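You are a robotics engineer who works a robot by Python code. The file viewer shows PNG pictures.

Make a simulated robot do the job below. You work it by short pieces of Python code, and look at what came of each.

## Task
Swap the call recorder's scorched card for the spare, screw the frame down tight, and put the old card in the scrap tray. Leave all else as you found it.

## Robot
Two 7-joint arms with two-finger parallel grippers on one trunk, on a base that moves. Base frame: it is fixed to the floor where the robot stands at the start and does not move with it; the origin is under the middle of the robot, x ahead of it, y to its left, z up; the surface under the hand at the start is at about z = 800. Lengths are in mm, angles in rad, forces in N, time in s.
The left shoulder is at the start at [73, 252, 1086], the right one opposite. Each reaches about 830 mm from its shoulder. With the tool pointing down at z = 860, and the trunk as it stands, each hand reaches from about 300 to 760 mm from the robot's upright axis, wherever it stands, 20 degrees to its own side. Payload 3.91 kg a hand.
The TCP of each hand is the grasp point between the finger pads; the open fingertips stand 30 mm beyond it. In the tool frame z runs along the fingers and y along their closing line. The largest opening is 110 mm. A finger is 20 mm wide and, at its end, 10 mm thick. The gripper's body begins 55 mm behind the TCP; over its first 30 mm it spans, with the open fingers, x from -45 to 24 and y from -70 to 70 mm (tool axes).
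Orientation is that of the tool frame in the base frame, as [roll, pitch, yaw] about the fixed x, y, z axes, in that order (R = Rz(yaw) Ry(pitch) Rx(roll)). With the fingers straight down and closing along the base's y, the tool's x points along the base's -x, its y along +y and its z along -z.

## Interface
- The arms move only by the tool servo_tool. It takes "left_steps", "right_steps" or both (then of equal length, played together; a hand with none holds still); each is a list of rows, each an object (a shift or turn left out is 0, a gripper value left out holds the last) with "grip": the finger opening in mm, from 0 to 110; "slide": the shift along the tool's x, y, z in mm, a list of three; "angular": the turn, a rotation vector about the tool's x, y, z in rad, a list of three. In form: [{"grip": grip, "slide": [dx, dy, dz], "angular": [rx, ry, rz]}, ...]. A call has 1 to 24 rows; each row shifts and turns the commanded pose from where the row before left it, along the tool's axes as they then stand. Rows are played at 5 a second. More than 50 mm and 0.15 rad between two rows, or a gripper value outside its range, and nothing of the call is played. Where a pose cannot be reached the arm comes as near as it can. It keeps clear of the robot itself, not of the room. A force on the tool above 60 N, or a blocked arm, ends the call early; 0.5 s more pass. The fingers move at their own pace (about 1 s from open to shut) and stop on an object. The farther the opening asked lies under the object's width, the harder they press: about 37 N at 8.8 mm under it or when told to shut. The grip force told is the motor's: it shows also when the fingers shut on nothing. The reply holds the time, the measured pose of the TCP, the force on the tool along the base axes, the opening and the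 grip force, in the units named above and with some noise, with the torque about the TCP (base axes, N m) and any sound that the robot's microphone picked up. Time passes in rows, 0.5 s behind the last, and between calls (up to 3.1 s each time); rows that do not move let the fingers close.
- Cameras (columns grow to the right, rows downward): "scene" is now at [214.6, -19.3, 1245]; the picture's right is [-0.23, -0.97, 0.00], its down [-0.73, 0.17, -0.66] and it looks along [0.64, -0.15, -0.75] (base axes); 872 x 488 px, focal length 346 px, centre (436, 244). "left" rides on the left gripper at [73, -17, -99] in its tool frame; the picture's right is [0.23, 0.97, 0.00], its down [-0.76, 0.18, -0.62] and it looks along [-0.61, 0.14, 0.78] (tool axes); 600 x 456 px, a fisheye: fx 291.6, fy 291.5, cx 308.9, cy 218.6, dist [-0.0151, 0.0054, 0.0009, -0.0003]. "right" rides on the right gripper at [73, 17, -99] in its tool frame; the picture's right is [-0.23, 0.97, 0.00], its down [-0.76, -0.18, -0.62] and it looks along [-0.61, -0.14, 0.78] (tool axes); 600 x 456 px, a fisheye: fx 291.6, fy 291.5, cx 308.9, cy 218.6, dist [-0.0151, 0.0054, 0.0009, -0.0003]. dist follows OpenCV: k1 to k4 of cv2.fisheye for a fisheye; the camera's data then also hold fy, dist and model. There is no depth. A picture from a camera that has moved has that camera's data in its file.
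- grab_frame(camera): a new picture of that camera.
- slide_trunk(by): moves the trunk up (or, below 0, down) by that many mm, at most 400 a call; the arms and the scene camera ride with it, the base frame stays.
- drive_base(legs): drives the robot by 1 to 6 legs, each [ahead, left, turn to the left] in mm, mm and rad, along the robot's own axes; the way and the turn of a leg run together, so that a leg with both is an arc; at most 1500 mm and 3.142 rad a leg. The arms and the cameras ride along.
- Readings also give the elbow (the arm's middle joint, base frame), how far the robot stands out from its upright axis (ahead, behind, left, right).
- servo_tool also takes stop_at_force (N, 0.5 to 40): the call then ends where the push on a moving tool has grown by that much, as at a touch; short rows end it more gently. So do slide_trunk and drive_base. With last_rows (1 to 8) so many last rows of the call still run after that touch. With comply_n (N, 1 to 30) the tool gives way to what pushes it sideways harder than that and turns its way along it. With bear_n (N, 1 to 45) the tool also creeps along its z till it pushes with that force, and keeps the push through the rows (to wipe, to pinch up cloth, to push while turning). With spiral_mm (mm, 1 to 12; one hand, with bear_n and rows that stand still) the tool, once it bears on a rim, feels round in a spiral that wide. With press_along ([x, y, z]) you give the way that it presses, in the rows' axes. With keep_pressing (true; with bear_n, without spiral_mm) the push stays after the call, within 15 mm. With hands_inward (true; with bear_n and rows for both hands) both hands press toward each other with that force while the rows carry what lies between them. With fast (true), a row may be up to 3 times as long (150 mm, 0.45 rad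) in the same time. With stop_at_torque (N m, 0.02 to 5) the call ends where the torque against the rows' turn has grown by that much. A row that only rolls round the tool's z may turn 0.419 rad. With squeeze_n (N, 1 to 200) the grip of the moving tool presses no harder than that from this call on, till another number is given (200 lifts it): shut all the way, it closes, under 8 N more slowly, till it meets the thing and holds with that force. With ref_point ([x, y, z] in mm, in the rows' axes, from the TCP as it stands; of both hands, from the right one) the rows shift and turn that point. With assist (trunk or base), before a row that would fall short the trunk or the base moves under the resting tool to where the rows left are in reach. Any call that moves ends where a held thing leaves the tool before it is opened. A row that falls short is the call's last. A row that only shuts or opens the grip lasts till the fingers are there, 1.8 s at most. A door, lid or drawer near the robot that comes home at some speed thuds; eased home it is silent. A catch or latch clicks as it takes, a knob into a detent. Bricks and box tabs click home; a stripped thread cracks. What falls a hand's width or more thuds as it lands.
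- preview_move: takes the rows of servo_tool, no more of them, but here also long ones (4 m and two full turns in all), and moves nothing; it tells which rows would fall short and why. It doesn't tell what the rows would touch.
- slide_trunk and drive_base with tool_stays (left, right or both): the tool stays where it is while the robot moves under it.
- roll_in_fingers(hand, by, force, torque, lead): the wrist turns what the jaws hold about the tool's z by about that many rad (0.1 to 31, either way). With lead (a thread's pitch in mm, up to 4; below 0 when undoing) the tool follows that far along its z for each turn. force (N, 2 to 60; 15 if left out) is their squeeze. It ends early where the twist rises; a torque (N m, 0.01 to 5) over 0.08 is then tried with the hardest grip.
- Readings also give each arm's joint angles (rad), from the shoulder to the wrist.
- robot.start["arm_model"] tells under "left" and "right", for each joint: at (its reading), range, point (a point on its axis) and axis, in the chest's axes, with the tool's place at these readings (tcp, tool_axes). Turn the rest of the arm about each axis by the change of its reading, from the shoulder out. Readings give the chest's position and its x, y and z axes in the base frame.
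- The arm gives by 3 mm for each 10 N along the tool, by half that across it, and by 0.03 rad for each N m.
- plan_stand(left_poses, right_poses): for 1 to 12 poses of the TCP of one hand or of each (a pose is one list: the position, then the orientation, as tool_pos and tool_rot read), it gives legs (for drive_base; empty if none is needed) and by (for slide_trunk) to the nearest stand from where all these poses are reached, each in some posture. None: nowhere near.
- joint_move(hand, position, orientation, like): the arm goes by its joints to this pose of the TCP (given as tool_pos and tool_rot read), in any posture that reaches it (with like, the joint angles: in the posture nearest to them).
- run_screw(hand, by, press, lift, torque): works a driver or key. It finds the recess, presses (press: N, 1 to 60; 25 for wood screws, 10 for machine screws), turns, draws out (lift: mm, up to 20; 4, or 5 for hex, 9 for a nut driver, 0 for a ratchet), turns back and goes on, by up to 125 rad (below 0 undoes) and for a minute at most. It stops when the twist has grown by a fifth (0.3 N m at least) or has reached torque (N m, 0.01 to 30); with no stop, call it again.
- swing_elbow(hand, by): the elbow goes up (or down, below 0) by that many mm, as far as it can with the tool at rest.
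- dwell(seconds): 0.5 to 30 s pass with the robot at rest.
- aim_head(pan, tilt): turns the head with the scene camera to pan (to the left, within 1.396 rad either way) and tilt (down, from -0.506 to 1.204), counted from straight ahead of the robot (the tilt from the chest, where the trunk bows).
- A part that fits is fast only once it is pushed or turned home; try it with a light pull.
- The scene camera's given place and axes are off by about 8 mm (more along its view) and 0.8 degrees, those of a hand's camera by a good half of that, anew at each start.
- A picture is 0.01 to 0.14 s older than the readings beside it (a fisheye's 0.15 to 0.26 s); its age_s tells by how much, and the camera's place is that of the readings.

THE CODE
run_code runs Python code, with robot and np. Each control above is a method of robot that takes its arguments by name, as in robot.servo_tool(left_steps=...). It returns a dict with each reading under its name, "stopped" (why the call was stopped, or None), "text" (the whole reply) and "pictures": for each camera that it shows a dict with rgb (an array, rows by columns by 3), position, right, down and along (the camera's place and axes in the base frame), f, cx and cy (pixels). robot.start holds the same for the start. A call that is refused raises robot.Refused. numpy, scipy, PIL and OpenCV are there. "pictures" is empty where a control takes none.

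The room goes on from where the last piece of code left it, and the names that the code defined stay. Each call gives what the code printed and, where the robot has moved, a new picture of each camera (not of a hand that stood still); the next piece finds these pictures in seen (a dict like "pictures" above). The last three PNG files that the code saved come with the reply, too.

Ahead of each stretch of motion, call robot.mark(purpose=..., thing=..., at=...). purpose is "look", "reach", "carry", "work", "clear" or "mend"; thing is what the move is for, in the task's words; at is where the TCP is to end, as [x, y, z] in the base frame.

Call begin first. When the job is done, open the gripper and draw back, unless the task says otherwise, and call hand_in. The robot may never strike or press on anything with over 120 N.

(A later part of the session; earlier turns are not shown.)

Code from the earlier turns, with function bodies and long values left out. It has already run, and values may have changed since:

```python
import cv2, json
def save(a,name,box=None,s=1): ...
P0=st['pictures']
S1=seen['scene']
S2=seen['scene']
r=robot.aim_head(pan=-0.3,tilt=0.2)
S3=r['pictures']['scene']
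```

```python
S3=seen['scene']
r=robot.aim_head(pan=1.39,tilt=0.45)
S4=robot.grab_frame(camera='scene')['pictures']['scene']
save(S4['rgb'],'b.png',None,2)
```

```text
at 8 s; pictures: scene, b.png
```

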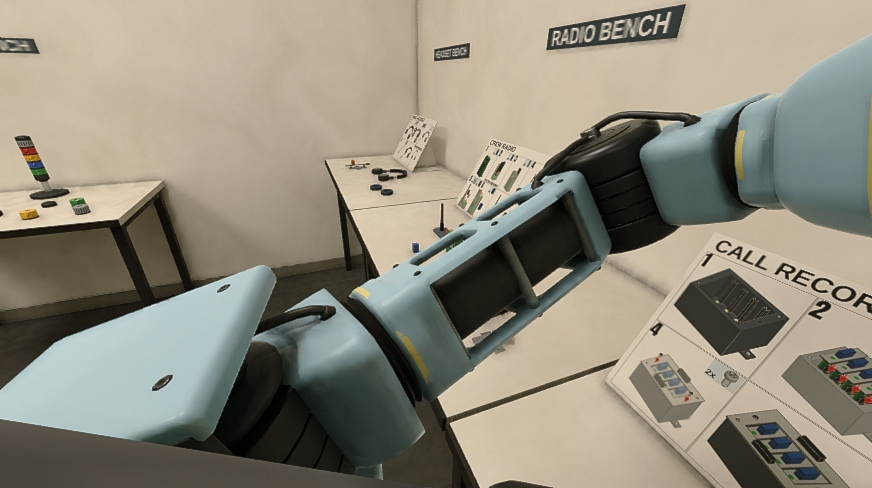

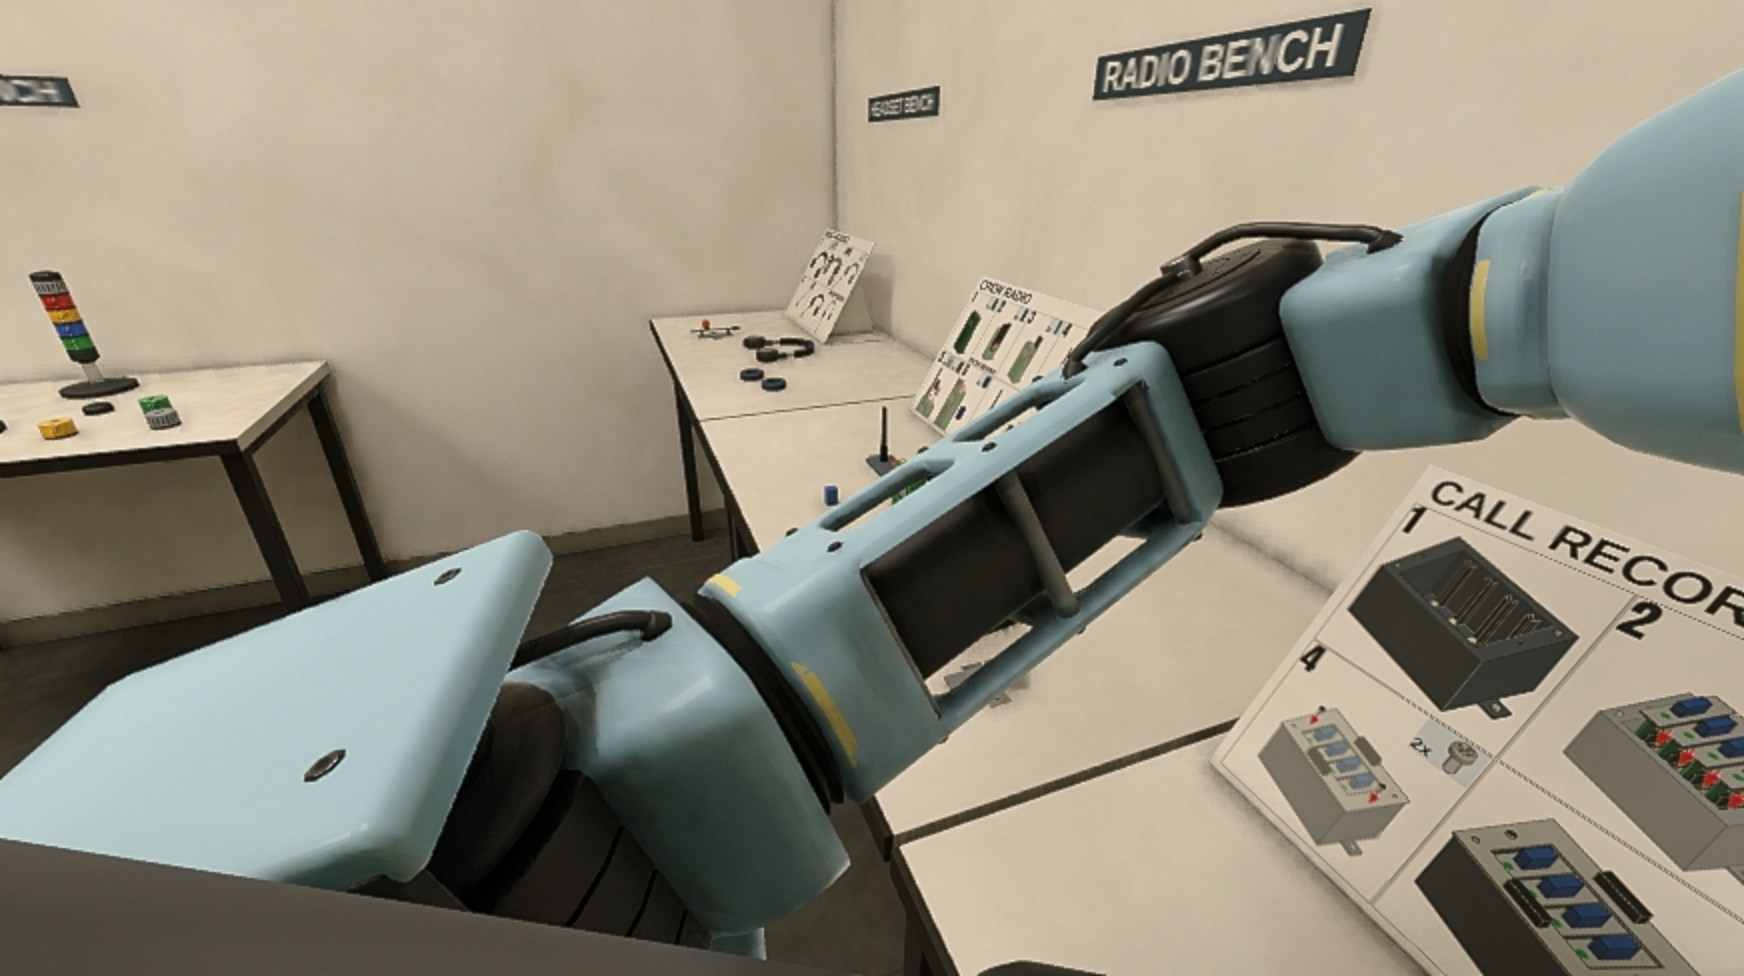

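```python
def camR(p):
    R=np.array([p['right'],p['down'],p['along']],float)
    U,_,Vt=np.linalg.svd(R); return U@Vt
def proj(p,X):
    X=np.asarray(X,float); c=(X-np.asarray(p['position']))@camR(p).T
    if p.get('model')=='fisheye':
        r=np.hypot(c[...,0],c[...,1]); th=np.arctan2(r,c[...,2]); k=p['dist']
        td=th*(1+k[0]*th**2+k[1]*th**4+k[2]*th**6+k[3]*th**8)
        s=td/np.maximum(r,1e-9)
        return np.stack([p['cx']+p['f']*s*c[...,0],p['cy']+p['fy']*s*c[...,1]],-1)
    z=np.where(c[...,2]>1,c[...,2],1e-3)
    return np.stack([p['cx']+p['f']*c[...,0]/z,p['cy']+p['f']*c[...,1]/z],-1)
def ray(p,uv):
    u,v=uv
    if p.get('model')=='fisheye':
        x=(u-p['cx'])/p['f']; y=(v-p['cy'])/p['fy']; td=np.hypot(x,y); th=td; k=p['dist']
        for _ in range(20): th=td/(1+k[0]*th**2+k[1]*th**4+k[2]*th**6+k[3]*th**8)
        d=np.array([x/td*np.sin(th),y/td*np.sin(th),np.cos(th)])
    else:
        d=np.array([(u-p['cx'])/p['f'],(v-p['cy'])/p['f'],1]); d/=np.linalg.norm(d)
    return np.asarray(p['position'],float),camR(p).T@d
def onz(p,uv,z):
    o,d=ray(p,uv); return o+d*(z-o[2])/d[2]
def tri(obs):
    A=np.zeros((3,3));b=np.zeros(3);rs=[ray(p,uv) for p,uv in obs]
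    for o,d in rs:
        M=np.eye(3)-np.outer(d,d);A+=M;b+=M@o
    X=np.linalg.solve(A,b)
    return X,[float(np.linalg.norm(np.cross(X-o,d))) for o,d in rs]
def ortho(p,z,xr,yr,s,grid=None):
    xs=np.arange(xr[1],xr[0],-1/s); ys=np.arange(yr[1],yr[0],-1/s)
    XX,YY=np.meshgrid(xs,ys,indexing='ij')
    uv=proj(p,np.stack([XX,YY,np.full_like(XX,z)],-1)).astype(np.float32)
    im=cv2.remap(np.ascontiguousarray(p['rgb']),uv[...,0],uv[...,1],cv2.INTER_CUBIC)
    if grid:
        for x in np.arange(np.ceil(xr[0]/grid)*grid,xr[1],grid):
            r_=int(round((xr[1]-x)*s)); cv2.line(im,(0,r_),(12,r_),(255,0,0),1); cv2.putText(im,'%d'%x,(14,r_+4),0,0.4,(255,0,0),1)
        for y in np.arange(np.ceil(yr[0]/grid)*grid,yr[1],grid):
            c_=int(round((yr[1]-y)*s)); cv2.line(im,(c_,0),(c_,12),(255,0,0),1); cv2.putText(im,'%d'%y,(c_-12,24),0,0.4,(255,0,0),1)
    return im
ims=[ortho(p,800,(150,900),(-900,900),0.45,100) for p in [P0['scene'],S1,S2,S3,P0['left'],P0['right']]]
save(np.vstack([np.hstack(ims[0:2]),np.hstack(ims[2:4]),np.hstack(ims[4:6])]),'a.png')
```

```text
at 8 s; pictures: a.png
```

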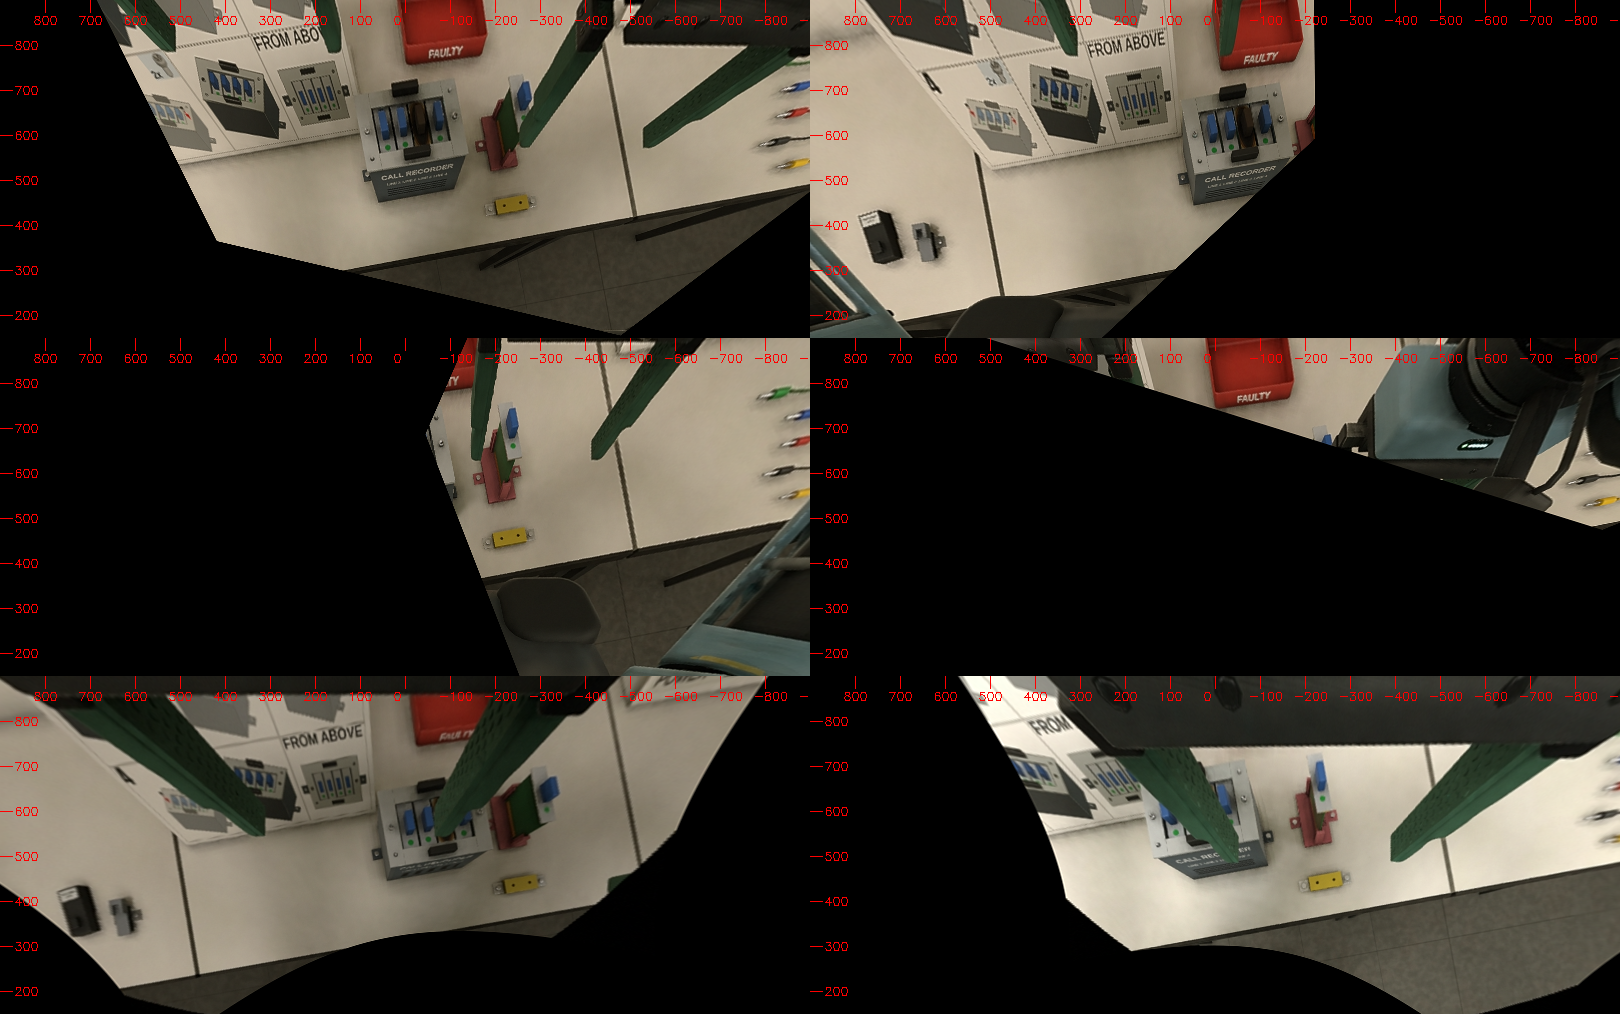

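```python
def zoom(p,box,s,step=10,pts=None,gain=1.0):
    x0,y0,x1,y1=box
    img=p['rgb'] if isinstance(p,dict) else p
    W,H=int((x1-x0)*s),int((y1-y0)*s)
    M=np.array([[1/s,0,x0],[0,1/s,y0]],float)
    im=cv2.warpAffine(np.ascontiguousarray(img).astype(np.float32),M,(W,H),flags=cv2.INTER_CUBIC|cv2.WARP_INVERSE_MAP)
    im=np.clip(im*gain,0,255).astype(np.uint8)
    for u in range(int(np.ceil(x0/step)*step),int(x1),step):
        c=int(round((u-x0)*s)); cv2.line(im,(c,0),(c,8),(255,255,0),1); cv2.putText(im,str(u),(c-12,20),0,0.38,(255,255,0),1)
    for v in range(int(np.ceil(y0/step)*step),int(y1),step):
        c=int(round((v-y0)*s)); cv2.line(im,(0,c),(8,c),(255,255,0),1); cv2.putText(im,str(v),(10,c+4),0,0.38,(255,255,0),1)
    if pts is not None:
        for q in pts:
            cv2.drawMarker(im,(int(round((q[0]-x0)*s)),int(round((q[1]-y0)*s))),(255,0,255),cv2.MARKER_CROSS,9,1)
    return im
def avg(cam,n=6):
    ps=[robot.grab_frame(camera=cam)['pictures'][cam] for _ in range(n)]
    p=dict(ps[-1]); p['rgb']=np.mean([q['rgb'].astype(np.float32) for q in ps],0)
    return p
L0=avg('left'); R0=avg('right')
save(zoom(P0['scene'],(300,180,470,350),8,gain=1.3),'a.png')
save(zoom(L0,(110,75,295,210),8,gain=1.4),'b.png')
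save(zoom(R0,(230,90,540,280),5),'c.png')
```

```text
at 8 s; pictures: a.png, b.png, c.png
```

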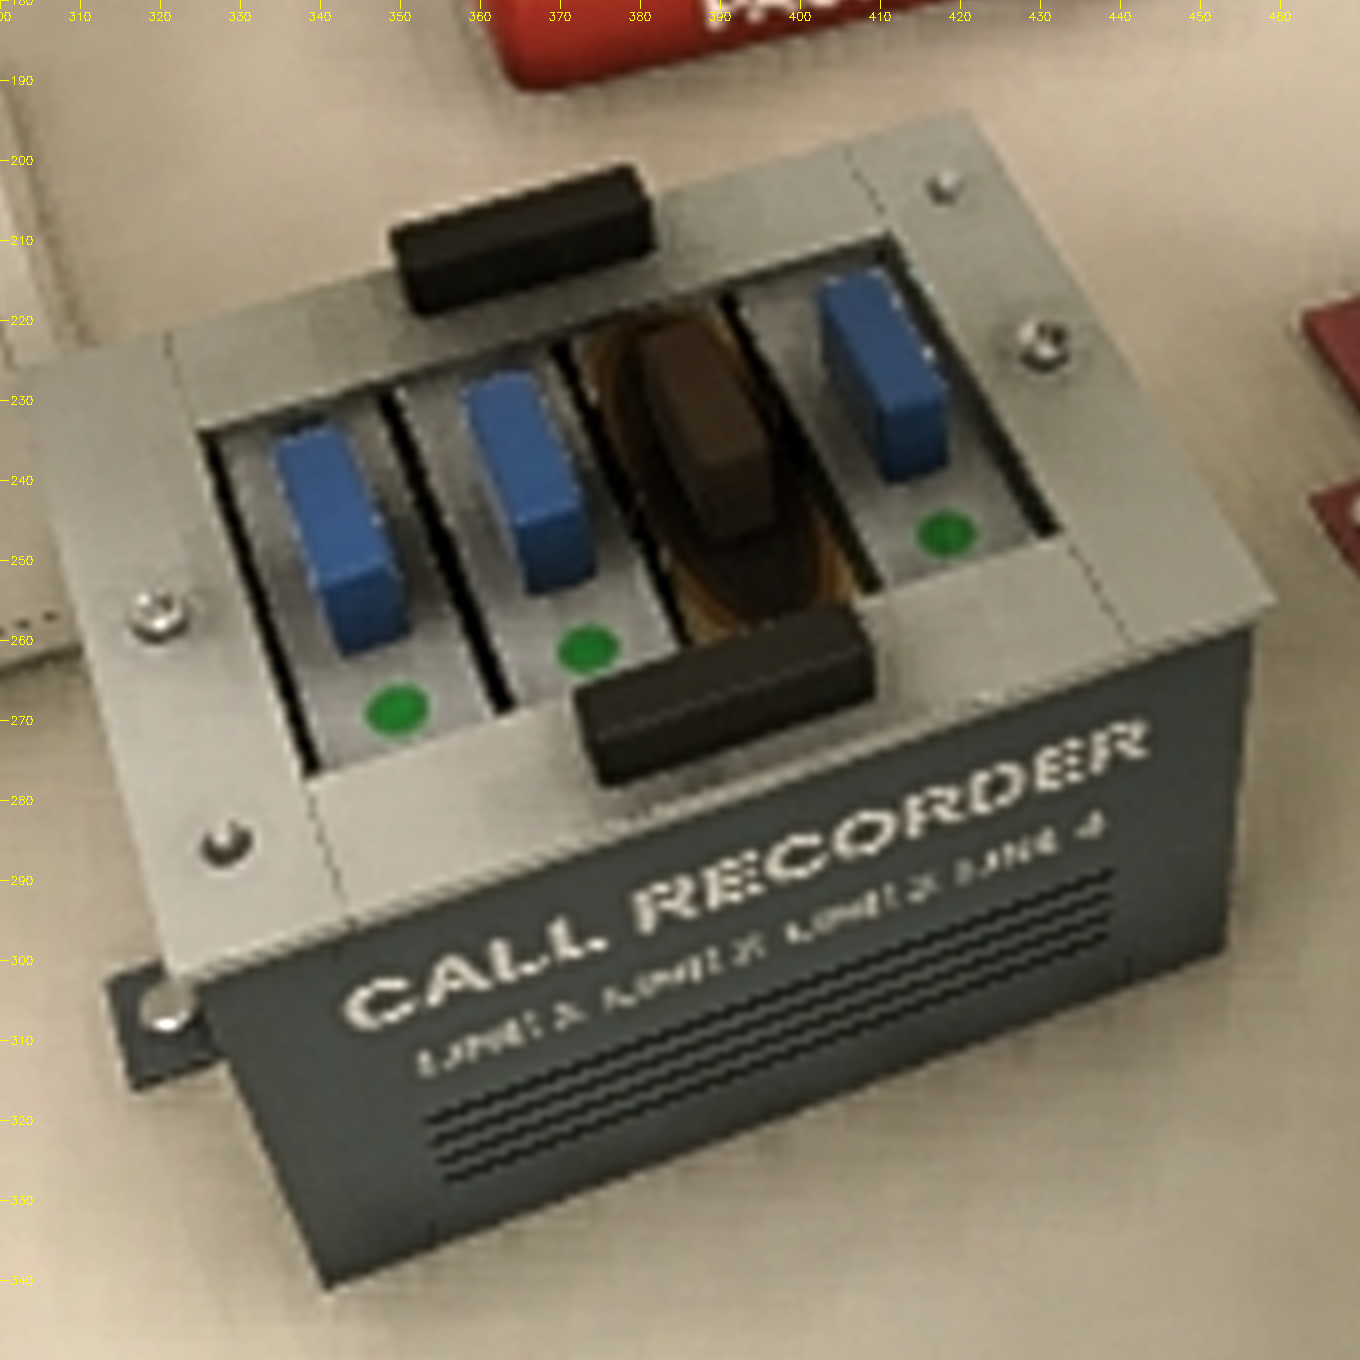

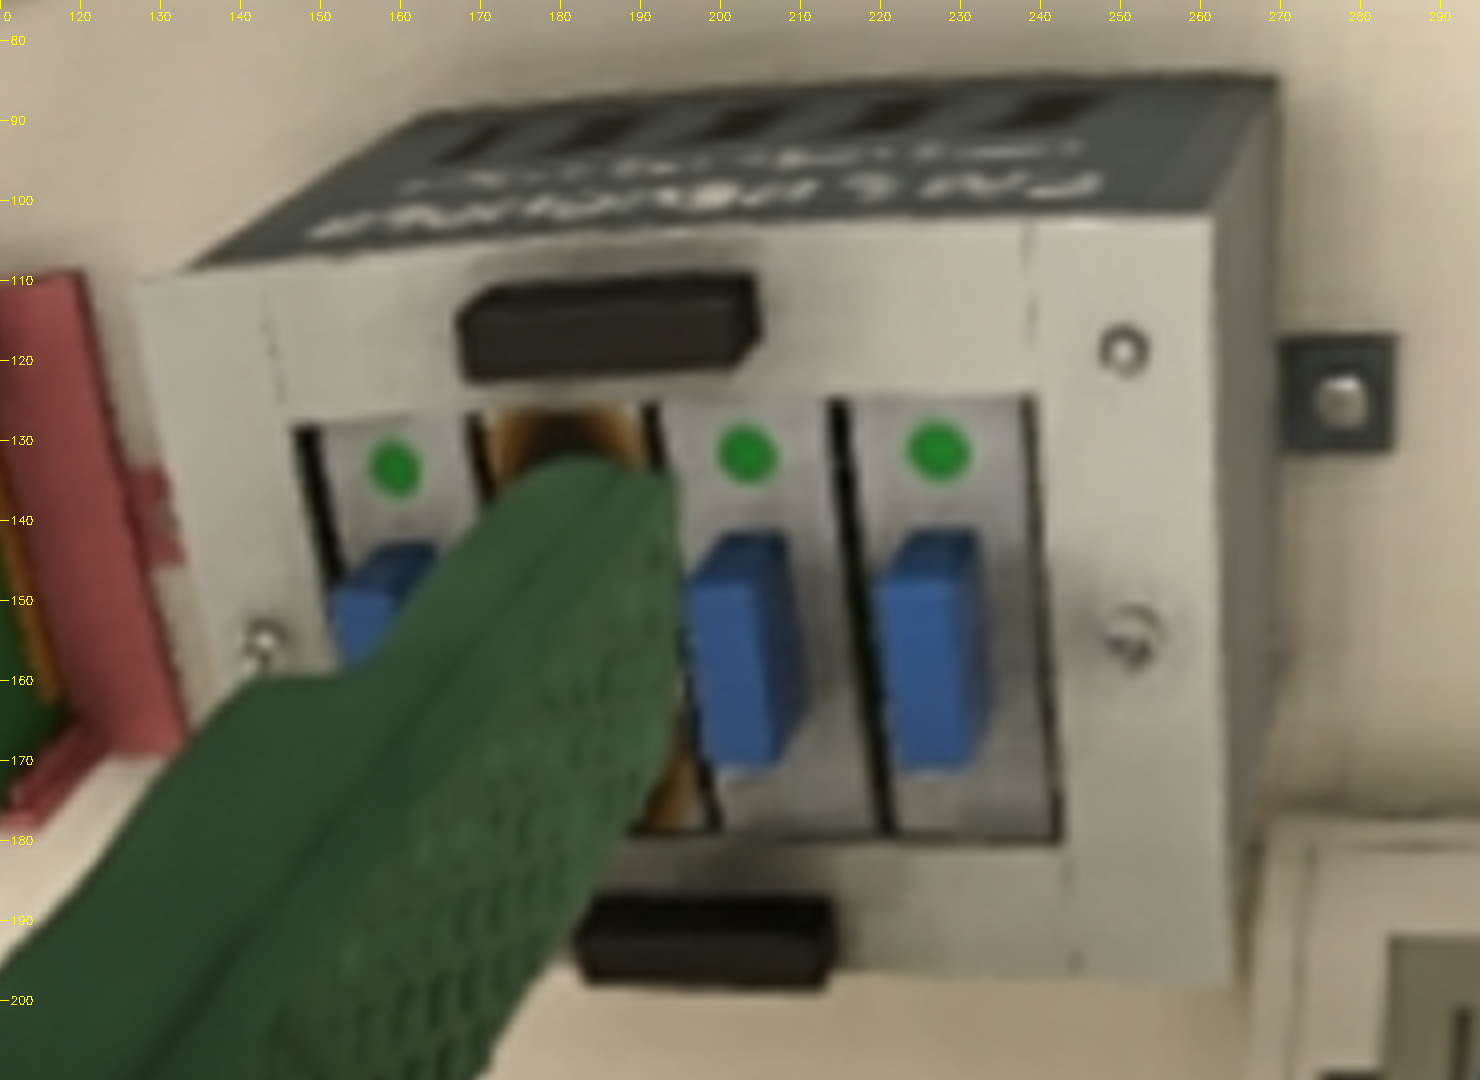

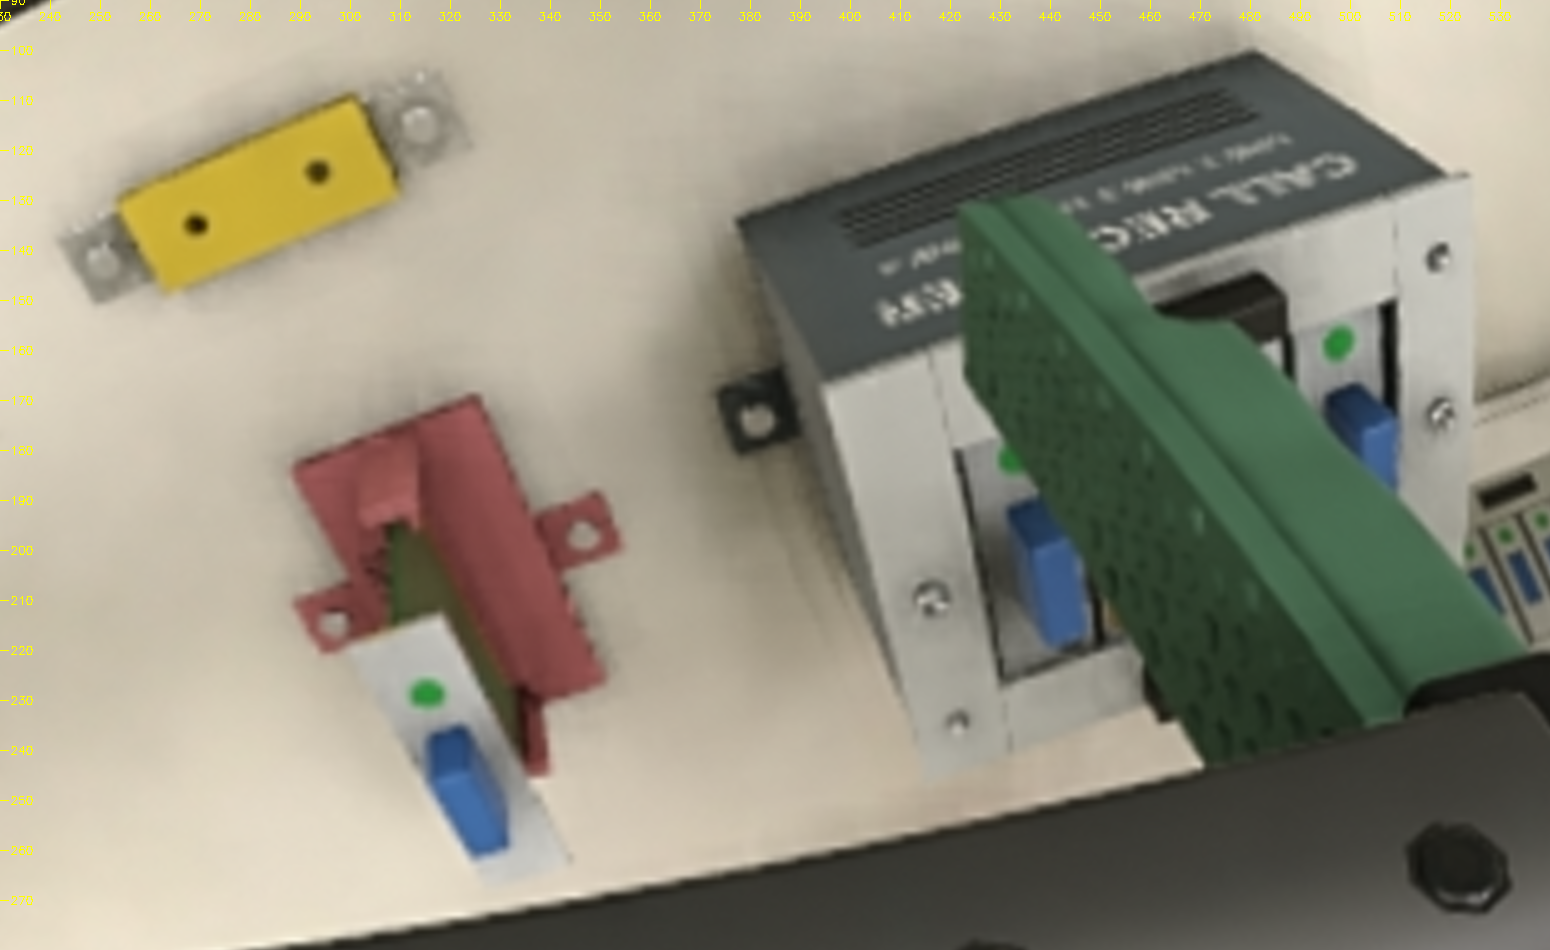

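```python
S0=P0['scene']
def a_(x,y): return (300+x/8,180+y/8)
def b_(x,y): return (110+x/8,75+y/8)
def c_(x,y): return (230+x/5,90+y/5)
F={
'scrL':[(S0,a_(158,612)),(L0,b_(1131,638)),(R0,c_(1440,413))],
'scrR':[(S0,a_(1044,344)),(L0,b_(262,645)),(R0,c_(932,598))],
'pinL':[(S0,a_(226,842)),(L0,b_(1124,350)),(R0,c_(1438,258))],
'pinR':[(S0,a_(944,186)),(R0,c_(958,722))],
'led1':[(S0,a_(398,710)),(L0,b_(938,451)),(R0,c_(1338,343))],
'led2':[(S0,a_(588,649)),(L0,b_(747,454))],
'led4':[(S0,a_(946,533)),(L0,b_(395,468))],
'cFL':[(S0,a_(178,982)),(L0,b_(1213,214)),(R0,c_(1471,173))],
'cFR':[(S0,a_(1276,602)),(L0,b_(133,284)),(R0,c_(826,386))],
'cBR':[(S0,a_(966,112)),(R0,c_(926,782))],
'bFL':[(S0,a_(328,1290)),(L0,b_(1279,76)),(R0,c_(1255,50))],
'bFR':[(S0,a_(1226,948)),(L0,b_(418,116)),(R0,c_(735,220))],
'hole1':[(S0,(290+972/4-.4,110+781/4-.4)),(L0,(60+135/3-.3,40+72/3-.3)),(R0,c_(318,172))],
'hole2':[(S0,(290+1053/4-.4,110+747/4-.4)),(L0,(60+88/3-.3,40+84/3-.3)),(R0,c_(196,225))],
'ledS':[(S2,(693/4-.4,300+233/4-.4)),(L0,(60+66/3-.3,40+330/3-.3)),(R0,c_(427,693))],
}
for k,o in F.items():
    X,e=tri(o); print(k,X.round(1),np.round(e,1))
```

```text
scrL [505.9  49.1 914.2] [9.3 5.5 4.4]
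scrR [530.2 -93.7 916.5] [7.9 4.3 4.2]
pinL [462.7  41.4 912.3] [8.5 5.2 3.9]
pinR [598.8 -81.8 891.2] [1.6 1.6]
led1 [484.1  16.2 908.6] [8.5 5.1 4. ]
led2 [474.5  -7.8 932.6] [3.5 3.5]
led4 [484.6 -61.9 932.1] [3. 3.]
cFL [441.8  49.8 910.7] [7.7 4.8 3.6]
cFR [ 471.  -116.2  913.7] [6.9 3.8 3.6]
cBR [621.7 -90.4 889.1] [1.1 1.1]
bFL [445.   47.8 808.9] [9.7 5.9 4.4]
bFR [ 473.3 -114.5  812.9] [8.7 4.8 4.7]
hole1 [ 433.5 -219.   821. ] [8.1 4.2 4.7]
hole2 [ 439.9 -253.1  821.2] [8.1 3.9 4.9]
ledS [ 538.7 -211.4  910. ] [9.4 1.7 8.6]
at 8 s; pictures: none, as the robot has not moved
```

```python
save(zoom(S1,(565,285,872,488),5,gain=1.2),'a.png')
save(zoom(S2,(0,330,320,488),5,gain=1.2),'b.png')
save(zoom(S0,(340,115,590,335),6,gain=1.2),'c.png')
```

```text
at 8 s; pictures: a.png, b.png, c.png
```

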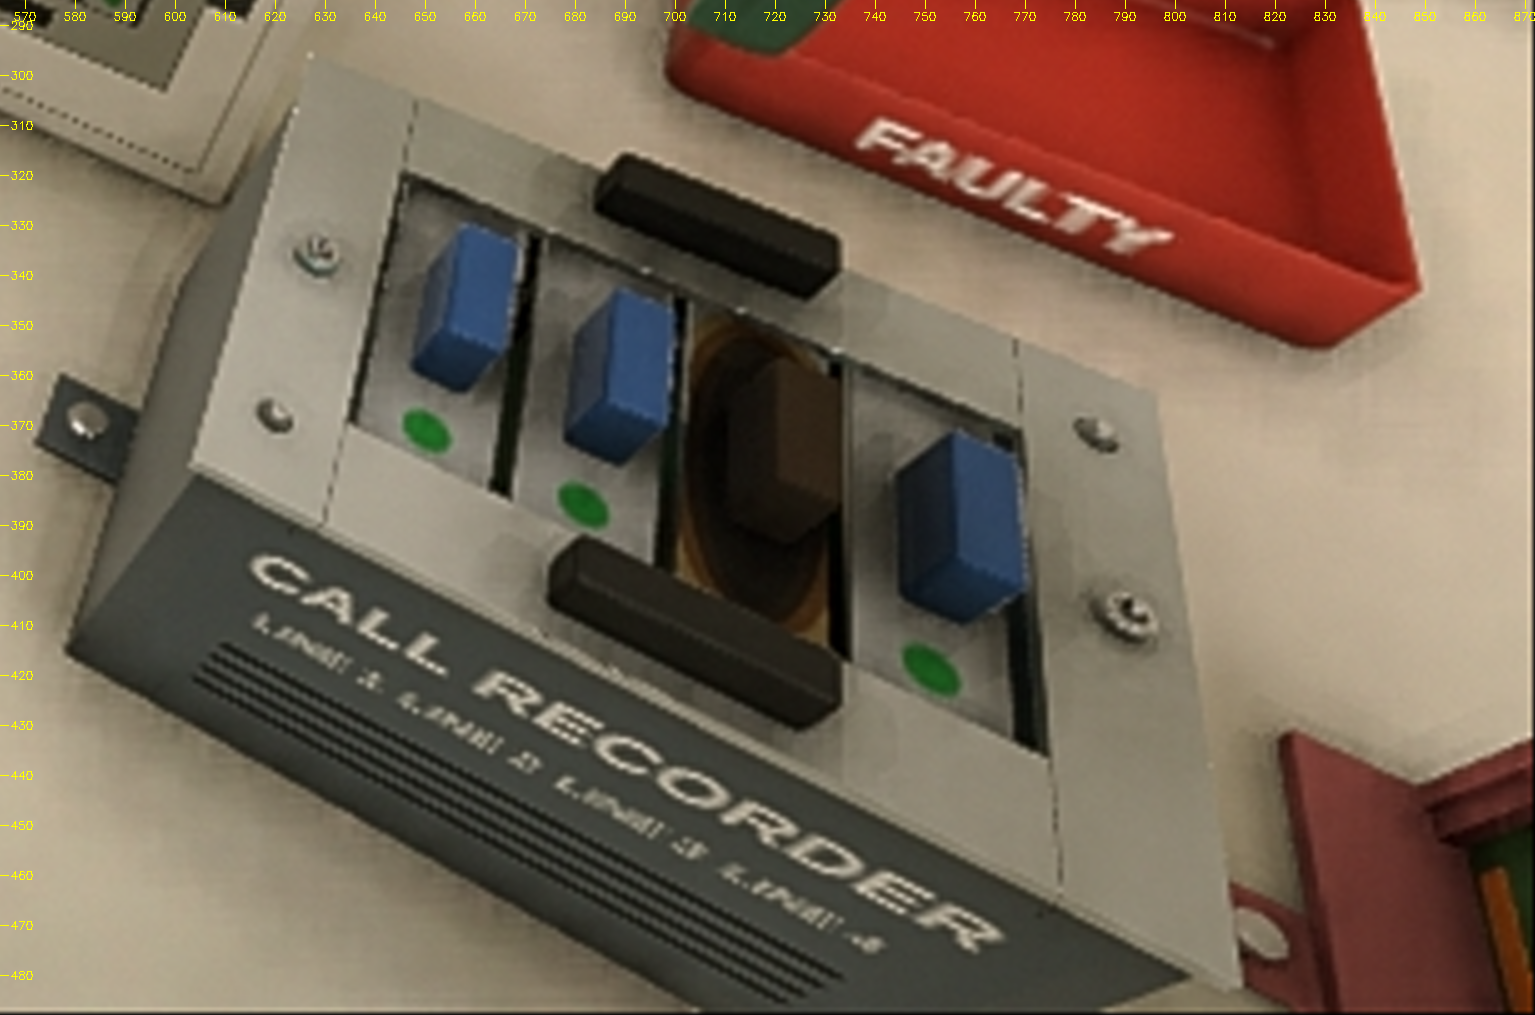

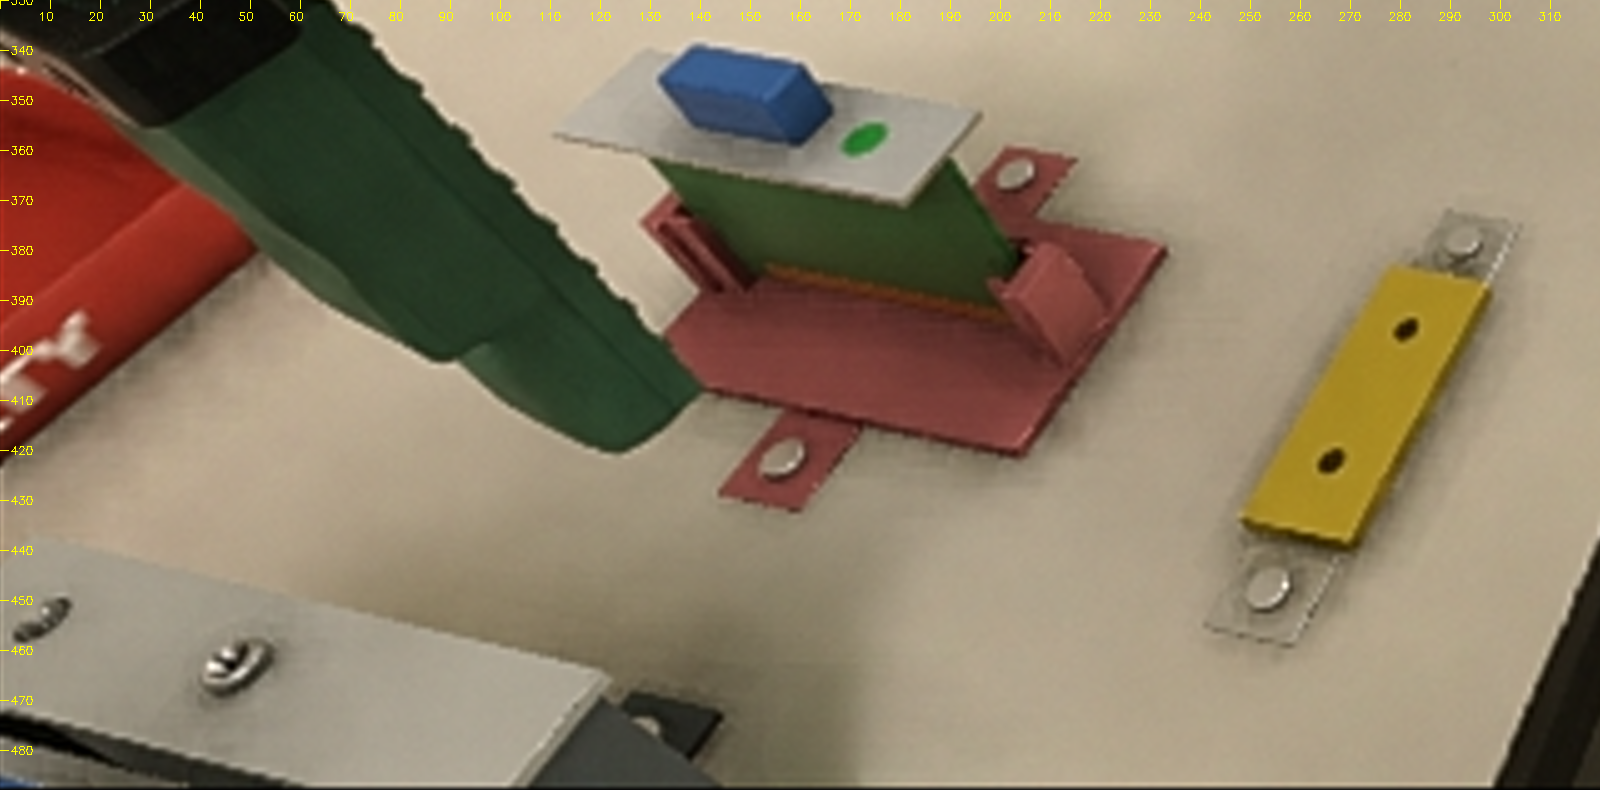

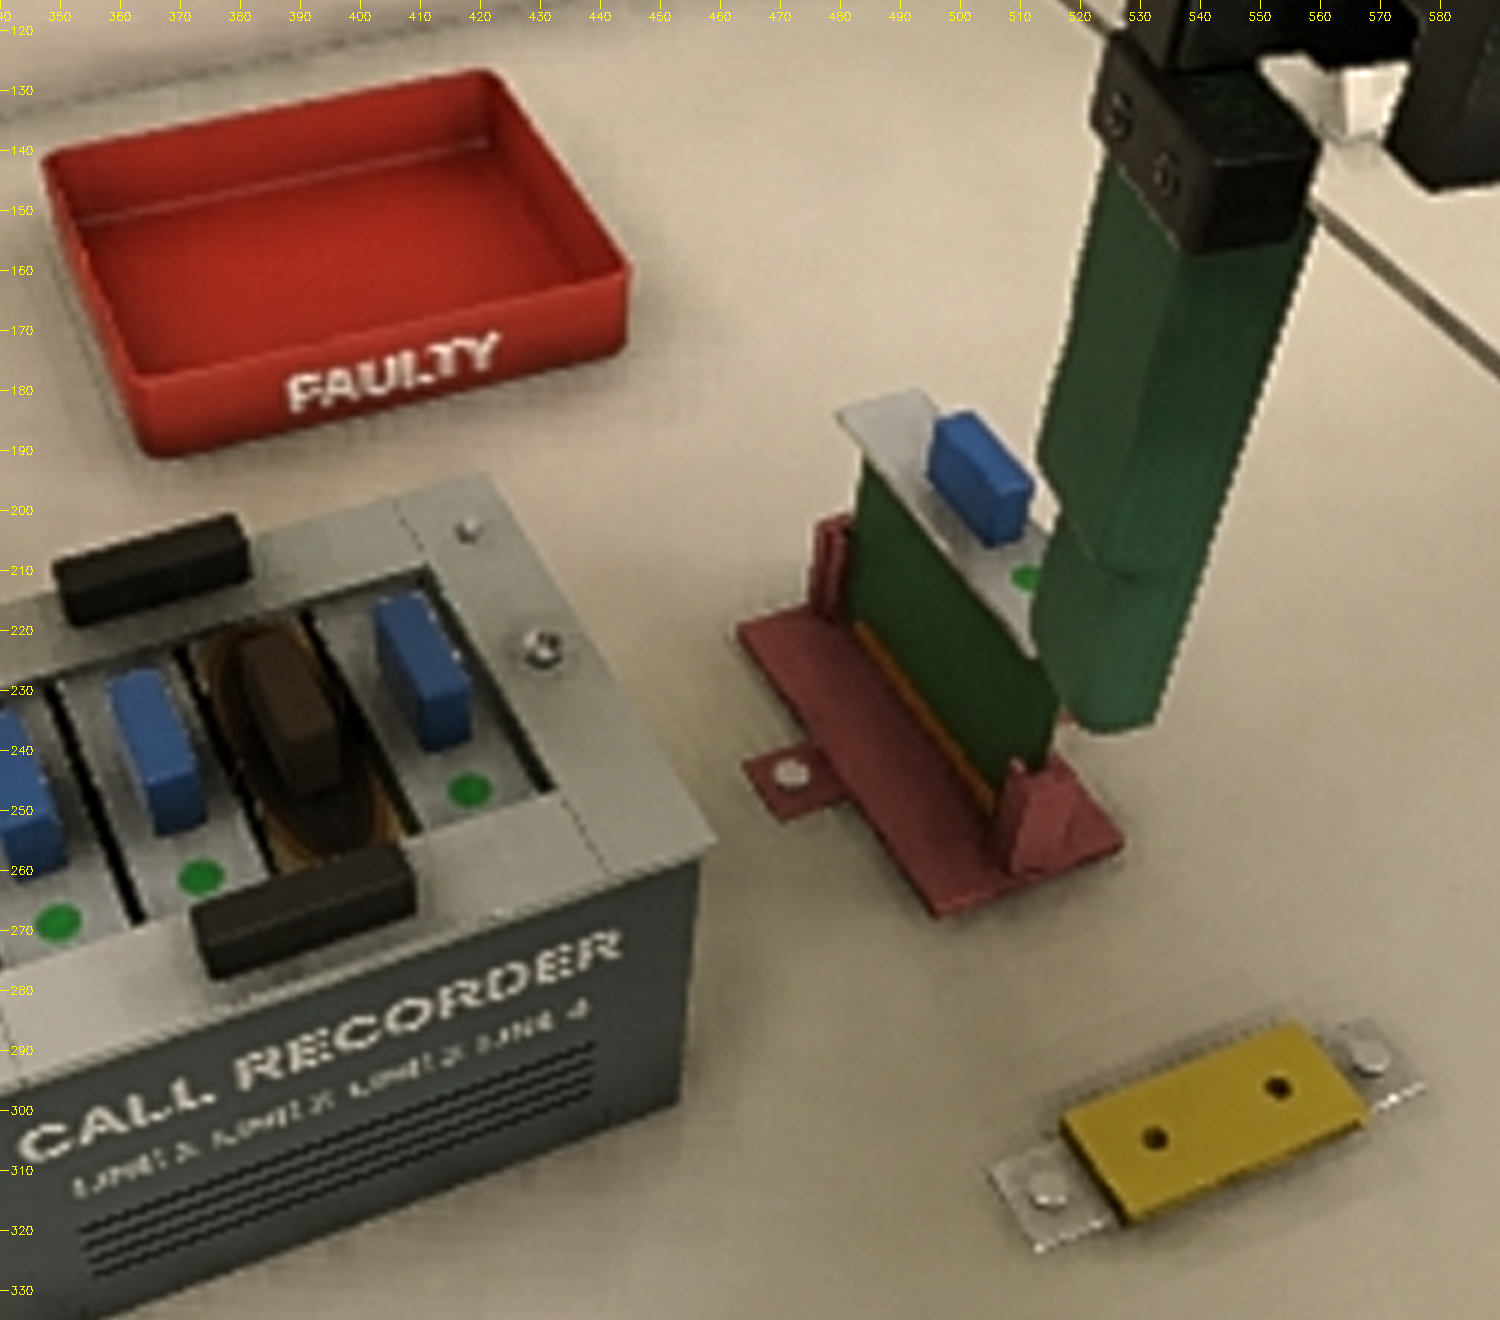

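```python
from scipy.optimize import least_squares
from scipy.spatial.transform import Rotation as Rot
for p,c in [(S0,'scene'),(S1,'scene'),(S2,'scene'),(S3,'scene'),(L0,'left'),(R0,'right')]: p['cam']=c
def d_(x,y): return (565+x/5,285+y/5)
def e_(x,y): return (0+x/5,330+y/5)
def f_(x,y): return (340+x/6,115+y/6)
F['scrL']+= [(S1,d_(318,253))]
F['scrR']+= [(S1,d_(1126,613)),(S2,e_(235,665))]
F['pinL']+= [(S1,d_(275,415))]
F['pinR']+= [(S1,d_(1097,434)),(S2,e_(42,619))]
F['led1']+= [(S1,d_(427,431))]
F['led2']+= [(S1,d_(583,505))]
F['led4']+= [(S1,d_(931,670))]
F['cFL']+= [(S1,d_(190,464))]
F['cFR']+= [(S1,d_(1243,990)),(S2,e_(611,678))]
F['cBR']+= [(S1,d_(1157,392))]
F['cBL']= [(S1,d_(311,56)),(L0,b_(1230,987))]
F['bFL']+= [(S1,d_(65,652))]
F['hole1'][0]=(S0,f_(1155,1138)); F['hole2'][0]=(S0,f_(1278,1087))
F['hole1']+=[(S2,e_(1331,461))]; F['hole2']+=[(S2,e_(1406,329))]
F['ledS'][0]=(S2,e_(865,139))
F['boltL']=[(S1,d_(87,420)),(L0,b_(1340,399))]
F['boltS1']=[(S0,f_(792,773)),(S2,e_(782,458)),(R0,c_(583,536))]
F['boltS2']=[(S2,e_(1016,174)),(R0,c_(335,623))]
F['boltY1']=[(S0,f_(1048,1188)),(S2,e_(1268,588)),(R0,c_(420,124))]
F['boltY2']=[(S0,f_(1370,1055)),(S2,e_(1464,242)),(R0,c_(102,262))]
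F['sFL']=[(S2,e_(903,204)),(R0,c_(443,613))]
F['sFR']=[(S2,e_(981,114)),(R0,c_(346,646))]
F['sBL']=[(S2,e_(552,134)),(R0,c_(572,860)),(S0,f_(836,412))]
CAL={'scene':np.zeros(6),'left':np.zeros(6),'right':np.zeros(6)}
def corr(p,cal=None):
    d=(cal or CAL)[p['cam']]; R=camR(p)
    q=dict(p); q['position']=np.asarray(p['position'],float)+R.T@d[:3]
    Rn=(R.T@Rot.from_rotvec(d[3:]).as_matrix()).T
    q['right'],q['down'],q['along']=Rn
    return q
SIG={'scene':np.array([5,5,8,.009,.009,.009]),'left':np.array([3,3,4.5,.005,.005,.005]),'right':np.array([3,3,4.5,.005,.005,.005])}
def BA(extra=None,verbose=True,cams=('scene','left','right')):
    global CAL,PT
    keys=list(F)
    x0=np.concatenate([CAL[c]/SIG[c] for c in cams]+[tri([(corr(p),uv) for p,uv in F[k]])[0] for k in keys])
    views={id(p):p for k in keys for p,_ in F[k]}
    def unpack(x):
        cal={c:x[6*i:6*i+6]*SIG[c] for i,c in enumerate(cams)}
        pts={k:x[6*len(cams)+3*i:6*len(cams)+3*i+3] for i,k in enumerate(keys)}
        return cal,pts
    def res(x):
        cal,pts=unpack(x); cv={i:corr(p,cal) for i,p in views.items()}
        out=[x[:6*len(cams)]]
        for k in keys:
            for p,uv in F[k]: out.append((proj(cv[id(p)],pts[k])-uv)/p.get('sig',0.5))
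        if extra: out.append(np.atleast_1d(extra(pts,cal)))
        return np.concatenate(out)
    s=least_squares(res,x0,loss='soft_l1',f_scale=2)
    CAL,PT=unpack(s.x)
    cov=np.linalg.inv(s.jac.T@s.jac); sd=np.sqrt(np.diag(cov))
    if verbose:
        for c in cams: print(c,CAL[c][:3].round(1),np.degrees(CAL[c][3:]).round(2))
        for i,k in enumerate(keys):
            print(k,PT[k].round(1),'sd',sd[6*len(cams)+3*i:6*len(cams)+3*i+3].round(1),[round(float(np.linalg.norm(proj(corr(p),PT[k])-uv)),1) for p,uv in F[k]])
def ex(pts,cal):
    z=[pts[k][2] for k in ['cFL','cFR','cBR','cBL']]
    zl=[pts[k][2] for k in ['led1','led2','led4']]
    zb=[pts[k][2] for k in ['boltS1','boltS2','boltY1','boltY2','boltL']]
    return np.concatenate([(z-np.mean(z))/0.5,(zl-np.mean(zl))/0.3,(zb-np.mean(zb))/0.7,[(pts['scrL'][2]-pts['scrR'][2])/0.5,(pts['hole1'][2]-pts['hole2'][2])/0.3,(pts['bFL'][2]-pts['bFR'][2])/0.5]])
BA(ex)
```

```text
scene [1.5 1.7 8.3] [ 0.2   0.85 -0.07]
left [ 1.3 -1.4  2.2] [-0.28  0.26 -0.04]
right [ 1.3 -1.8  1.3] [0.09 0.43 0.39]
scrL [504.7  47.3 915.3] sd [4.3 1.4 4.7] [0.2, 0.2, 0.5, 0.3]
scrR [530.  -94.1 915.3] sd [4.6 1.7 4.7] [0.1, 0.3, 0.1, 0.2, 0.1]
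pinL [461.9  39.7 913.4] sd [3.8 1.2 4.7] [0.1, 0.1, 0.1, 0.1]
pinR [573.1 -86.4 913.6] sd [5.1 1.8 4.7] [0.1, 0.1, 0.2, 0.1]
led1 [483.3  14.8 909. ] sd [4.  1.2 4.7] [0.1, 0.1, 0.1, 0.1]
led2 [488.5 -13.8 909. ] sd [4.1 1.2 4.8] [0.1, 0.1, 0.2]
led4 [498.7 -71.3 909. ] sd [4.2 1.5 4.8] [0.2, 0.2, 0.3]
cFL [440.9  47.9 912.3] sd [3.5 1.2 4.7] [1.0, 0.4, 0.4, 0.5]
cFR [ 470.2 -116.5  912.6] sd [3.9 1.7 4.7] [0.5, 1.1, 0.6, 0.5, 1.1]
cBR [593.5 -94.6 912.7] sd [5.3 1.9 4.7] [0.4, 0.3, 0.4]
bFL [444.3  46.  812.6] sd [3.7 1.2 6. ] [0.2, 0.1, 0.1, 0.3]
bFR [ 473.4 -114.5  812.6] sd [4.1 1.8 6. ] [0.1, 0.3, 0.3]
hole1 [ 434.2 -218.4  819.7] sd [3.7 2.7 6. ] [0.1, 0.3, 0.2, 0.1]
hole2 [ 440.5 -252.7  819.6] sd [3.8 3.1 6. ] [0.1, 0.3, 0.2, 0.1]
ledS [ 545.3 -217.4  896.4] sd [5.  2.8 5. ] [0.0, 0.1, 0.1]
cBL [563.5  69.7 912.4] sd [5.  1.7 4.7] [0.4, 0.4]
boltL [501.1  68.4 816.5] sd [4.4 1.5 6.1] [0.5, 0.6]
boltS1 [ 564.1 -171.2  816.4] sd [5.3 2.4 6. ] [0.1, 0.2, 0.3]
boltS2 [ 578.2 -251.6  816.4] sd [5.6 3.3 6.1] [0.2, 0.2]
boltY1 [ 429.  -190.4  816.3] sd [3.6 2.4 6. ] [0.2, 0.1, 0.3]
boltY2 [ 445.4 -280.6  816.3] sd [3.9 3.5 6. ] [0.1, 0.3, 0.4]
sFL [ 522.5 -208.4  895.2] sd [5.5 2.8 6.1] [0.0, 0.1]
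sFR [ 528.1 -233.5  893.9] sd [6.  3.2 6.5] [0.2, 0.2]
sBL [ 613.4 -191.2  898.1] sd [6.4 2.7 5.5] [0.2, 0.1, 0.2]
at 8 s; pictures: none, as the robot has not moved
```

```python
zt=812
c1=corr(S1); c0=corr(S0); c3=corr(S3)
BLp=onz(c1,(389,228),zt); BRp=onz(c1,(609,326),zt); print('poster bottom',BLp.round(),BRp.round())
e=(BRp-BLp)/np.linalg.norm(BRp-BLp)
def onplane(p,uv,P,n):
    o,d=ray(p,uv); return o+d*((P-o)@n)/(d@n)
print('top left',onplane(c1,(430,67),BLp,e).round(),'top right',onplane(c3,(231,351),BRp,e).round())
for nm,uv in dict(rimBL=f_(42,155),rimBR=f_(492,68),rimFR=f_(633,268),rimFL=f_(135,385)).items(): print(nm,onz(c0,uv,zt+32).round())
for nm,uv in dict(botFR=f_(628,350),botFL=f_(148,460)).items(): print(nm,onz(c0,uv,zt).round())
C=(PT['scrL']+PT['scrR'])/2; yv=PT['scrL']-PT['scrR']; yaw0=np.arctan2(-yv[0],yv[1]); print(C,np.degrees(yaw0))
def loc(X): 
    d=np.asarray(X)-C; c,s=np.cos(yaw0),np.sin(yaw0); return np.array([c*d[0]+s*d[1],-s*d[0]+c*d[1],X[2]])
cl=corr(L0)
G={'barF top FL':[(c0,a_(573,688)),(cl,b_(741,316))],'barF top FR':[(c0,a_(860,602+18)),(cl,b_(457,322))],
   'barB top BL':[(c0,a_(390,230)),(cl,b_(827,992))],'barB top BR':[(c0,a_(633,163)),(cl,b_(590,985))],
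   'h1 top FL':[(c0,a_(318,582)),(cl,b_(952,577))],'h1 top BL':[(c0,a_(273,438)),(cl,b_(966,768))]}
for k,o in G.items():
    X,er=tri(o); print(k,loc(X).round(1),np.round(er,1))
for k in PT: print(k,loc(PT[k]).round(1))

# motion helpers
LAST=r
def Rof(rpy): return Rot.from_euler('xyz',rpy).as_matrix()
def Rdown(th): return Rot.from_euler('z',np.pi+th).as_matrix()@Rot.from_euler('x',np.pi).as_matrix()
def pose(h,rd=None):
    rd=rd or LAST; return np.array(rd[h+'_tool_pos'],float),Rof(rd[h+'_tool_rot'])
def mkrows(p0,R0_,wps,n=None,grip=None,vmax=40,wmax=0.13,ease=True,g0=None):
    # wps: list of (pos,R); smooth corner-cut polyline, eased
    Ps=[p0]+[np.array(w[0],float) for w in wps]; Rs=[R0_]+[w[1] for w in wps]
    seg=[max(np.linalg.norm(Ps[i+1]-Ps[i])/vmax,np.linalg.norm(Rot.from_matrix(Rs[i].T@Rs[i+1]).as_rotvec())/wmax,1e-6) for i in range(len(wps))]
    T=sum(seg); cum=np.concatenate([[0],np.cumsum(seg)])
    if n is None: n=int(np.ceil(T))+(1 if ease and T>2 else 0)
    w=np.ones(n)
    if ease and n>=3 and n>=T+0.99: w[0]=w[-1]=0.5
    ts=np.cumsum(w)/w.sum()*T
    rows=[];pp,RR=p0,R0_
    for j,t in enumerate(ts):
        i=min(np.searchsorted(cum,t-1e-9)-1,len(seg)-1); i=max(i,0); f=min(1,(t-cum[i])/seg[i])
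        p=Ps[i]+f*(Ps[i+1]-Ps[i]); R=Rs[i]@Rot.from_rotvec(f*Rot.from_matrix(Rs[i].T@Rs[i+1]).as_rotvec()).as_matrix()
        row={'slide':[float(v) for v in RR.T@(p-pp)],'angular':[float(v) for v in Rot.from_matrix(RR.T@R).as_rotvec()]}
        if grip is not None: row['grip']=float(grip)
        rows.append(row); pp,RR=p,R
    return rows
def rowsto(h,wps,**k):
    p,R=pose(h); return mkrows(p,R,wps,**k)
def show(rd,hs=('left','right')):
    print('t',rd['time_s'],'stopped:',rd['stopped'])
    for h in hs:
        p,R=pose(h,rd); th=np.degrees(np.arctan2(-R[1,0],-R[0,0]))
        print(h,p,'th %.1f'%th,'z',R[:,2].round(3),'F',rd[h+'_wrist_force'],'T',rd[h+'_torque'],'grip',rd[h+'_grip_width'],rd[h+'_finger_force'],'q',rd[h+'_joint angles'])
    known=('time_s','left_','right_','trunk','robot x','stands','chest','head')
    for ln in rd['text'].split('\n'):
        if not ln.startswith(known): print('  >',ln)
def do(fn,hs=('left','right'),**k):
    global LAST
    rd=fn(**k); LAST=rd; show(rd,hs); return rd
D=np.radians
lr=rowsto('left',[((420,290,1030),Rdown(D(-80)))],n=12,grip=40)
rr=rowsto('right',[((500,-120,1010),Rdown(D(-40)))],n=12,grip=40)
print(robot.preview_move(left_steps=lr,right_steps=rr)['text'])
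```

```text
poster bottom [523. 475. 812.] [596.  70. 812.]
top left [ 667.  501. 1067.] top right [ 736.   95. 1068.]
rimBL [867.   2. 844.]
rimBR [ 889. -159.  844.]
rimFR [ 760. -177.  844.]
rimFL [735. -16. 844.]
botFR [ 759. -176.  812.]
botFL [739. -16. 812.]
[517.35225677 -23.36140057 915.30595747] 10.169902905863779
barF top FL [-55.3  23.3 934.9] [2.2 2.2]
barF top FR [-56.1 -18.8 931.5] [1.1 1.1]
barB top BL [ 58.   20.5 924.3] [0.5 0.5]
barB top BR [ 58.8 -21.2 923.4] [0.7 0.7]
h1 top FL [-15.6  49.2 928.6] [0.3 0.3]
h1 top BL [ 14.2  48.8 929.4] [0.4 0.4]
scrL [ -0.   71.8 915.3]
scrR [ -0.  -71.8 915.3]
pinL [-43.5  71.8 913.4]
pinR [ 43.7 -71.8 913.6]
led1 [-26.7  43.6 909. ]
led2 [-26.7  14.5 909. ]
led4 [-26.8 -43.8 909. ]
cFL [-62.6  83.7 912.3]
cFR [-62.8 -83.4 912.6]
cBR [ 62.3 -83.6 912.7]
bFL [-59.7  81.1 812.6]
bFR [-59.3 -81.9 812.6]
hole1 [-116.3 -177.3  819.7]
hole2 [-116.2 -212.2  819.6]
ledS [  -6.7 -195.9  896.4]
cBL [ 61.9  83.5 912.4]
boltL [2.000e-01 9.320e+01 8.165e+02]
boltS1 [  20.  -153.8  816.4]
boltS2 [  19.6 -235.4  816.4]
boltY1 [-116.4 -148.8  816.3]
boltY2 [-116.3 -240.5  816.3]
sFL [ -27.6 -183.1  895.2]
sFR [ -26.6 -208.8  893.9]
sBL [  64.9 -182.1  898.1]
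every row is in reach
at 8 s; pictures: scene
```

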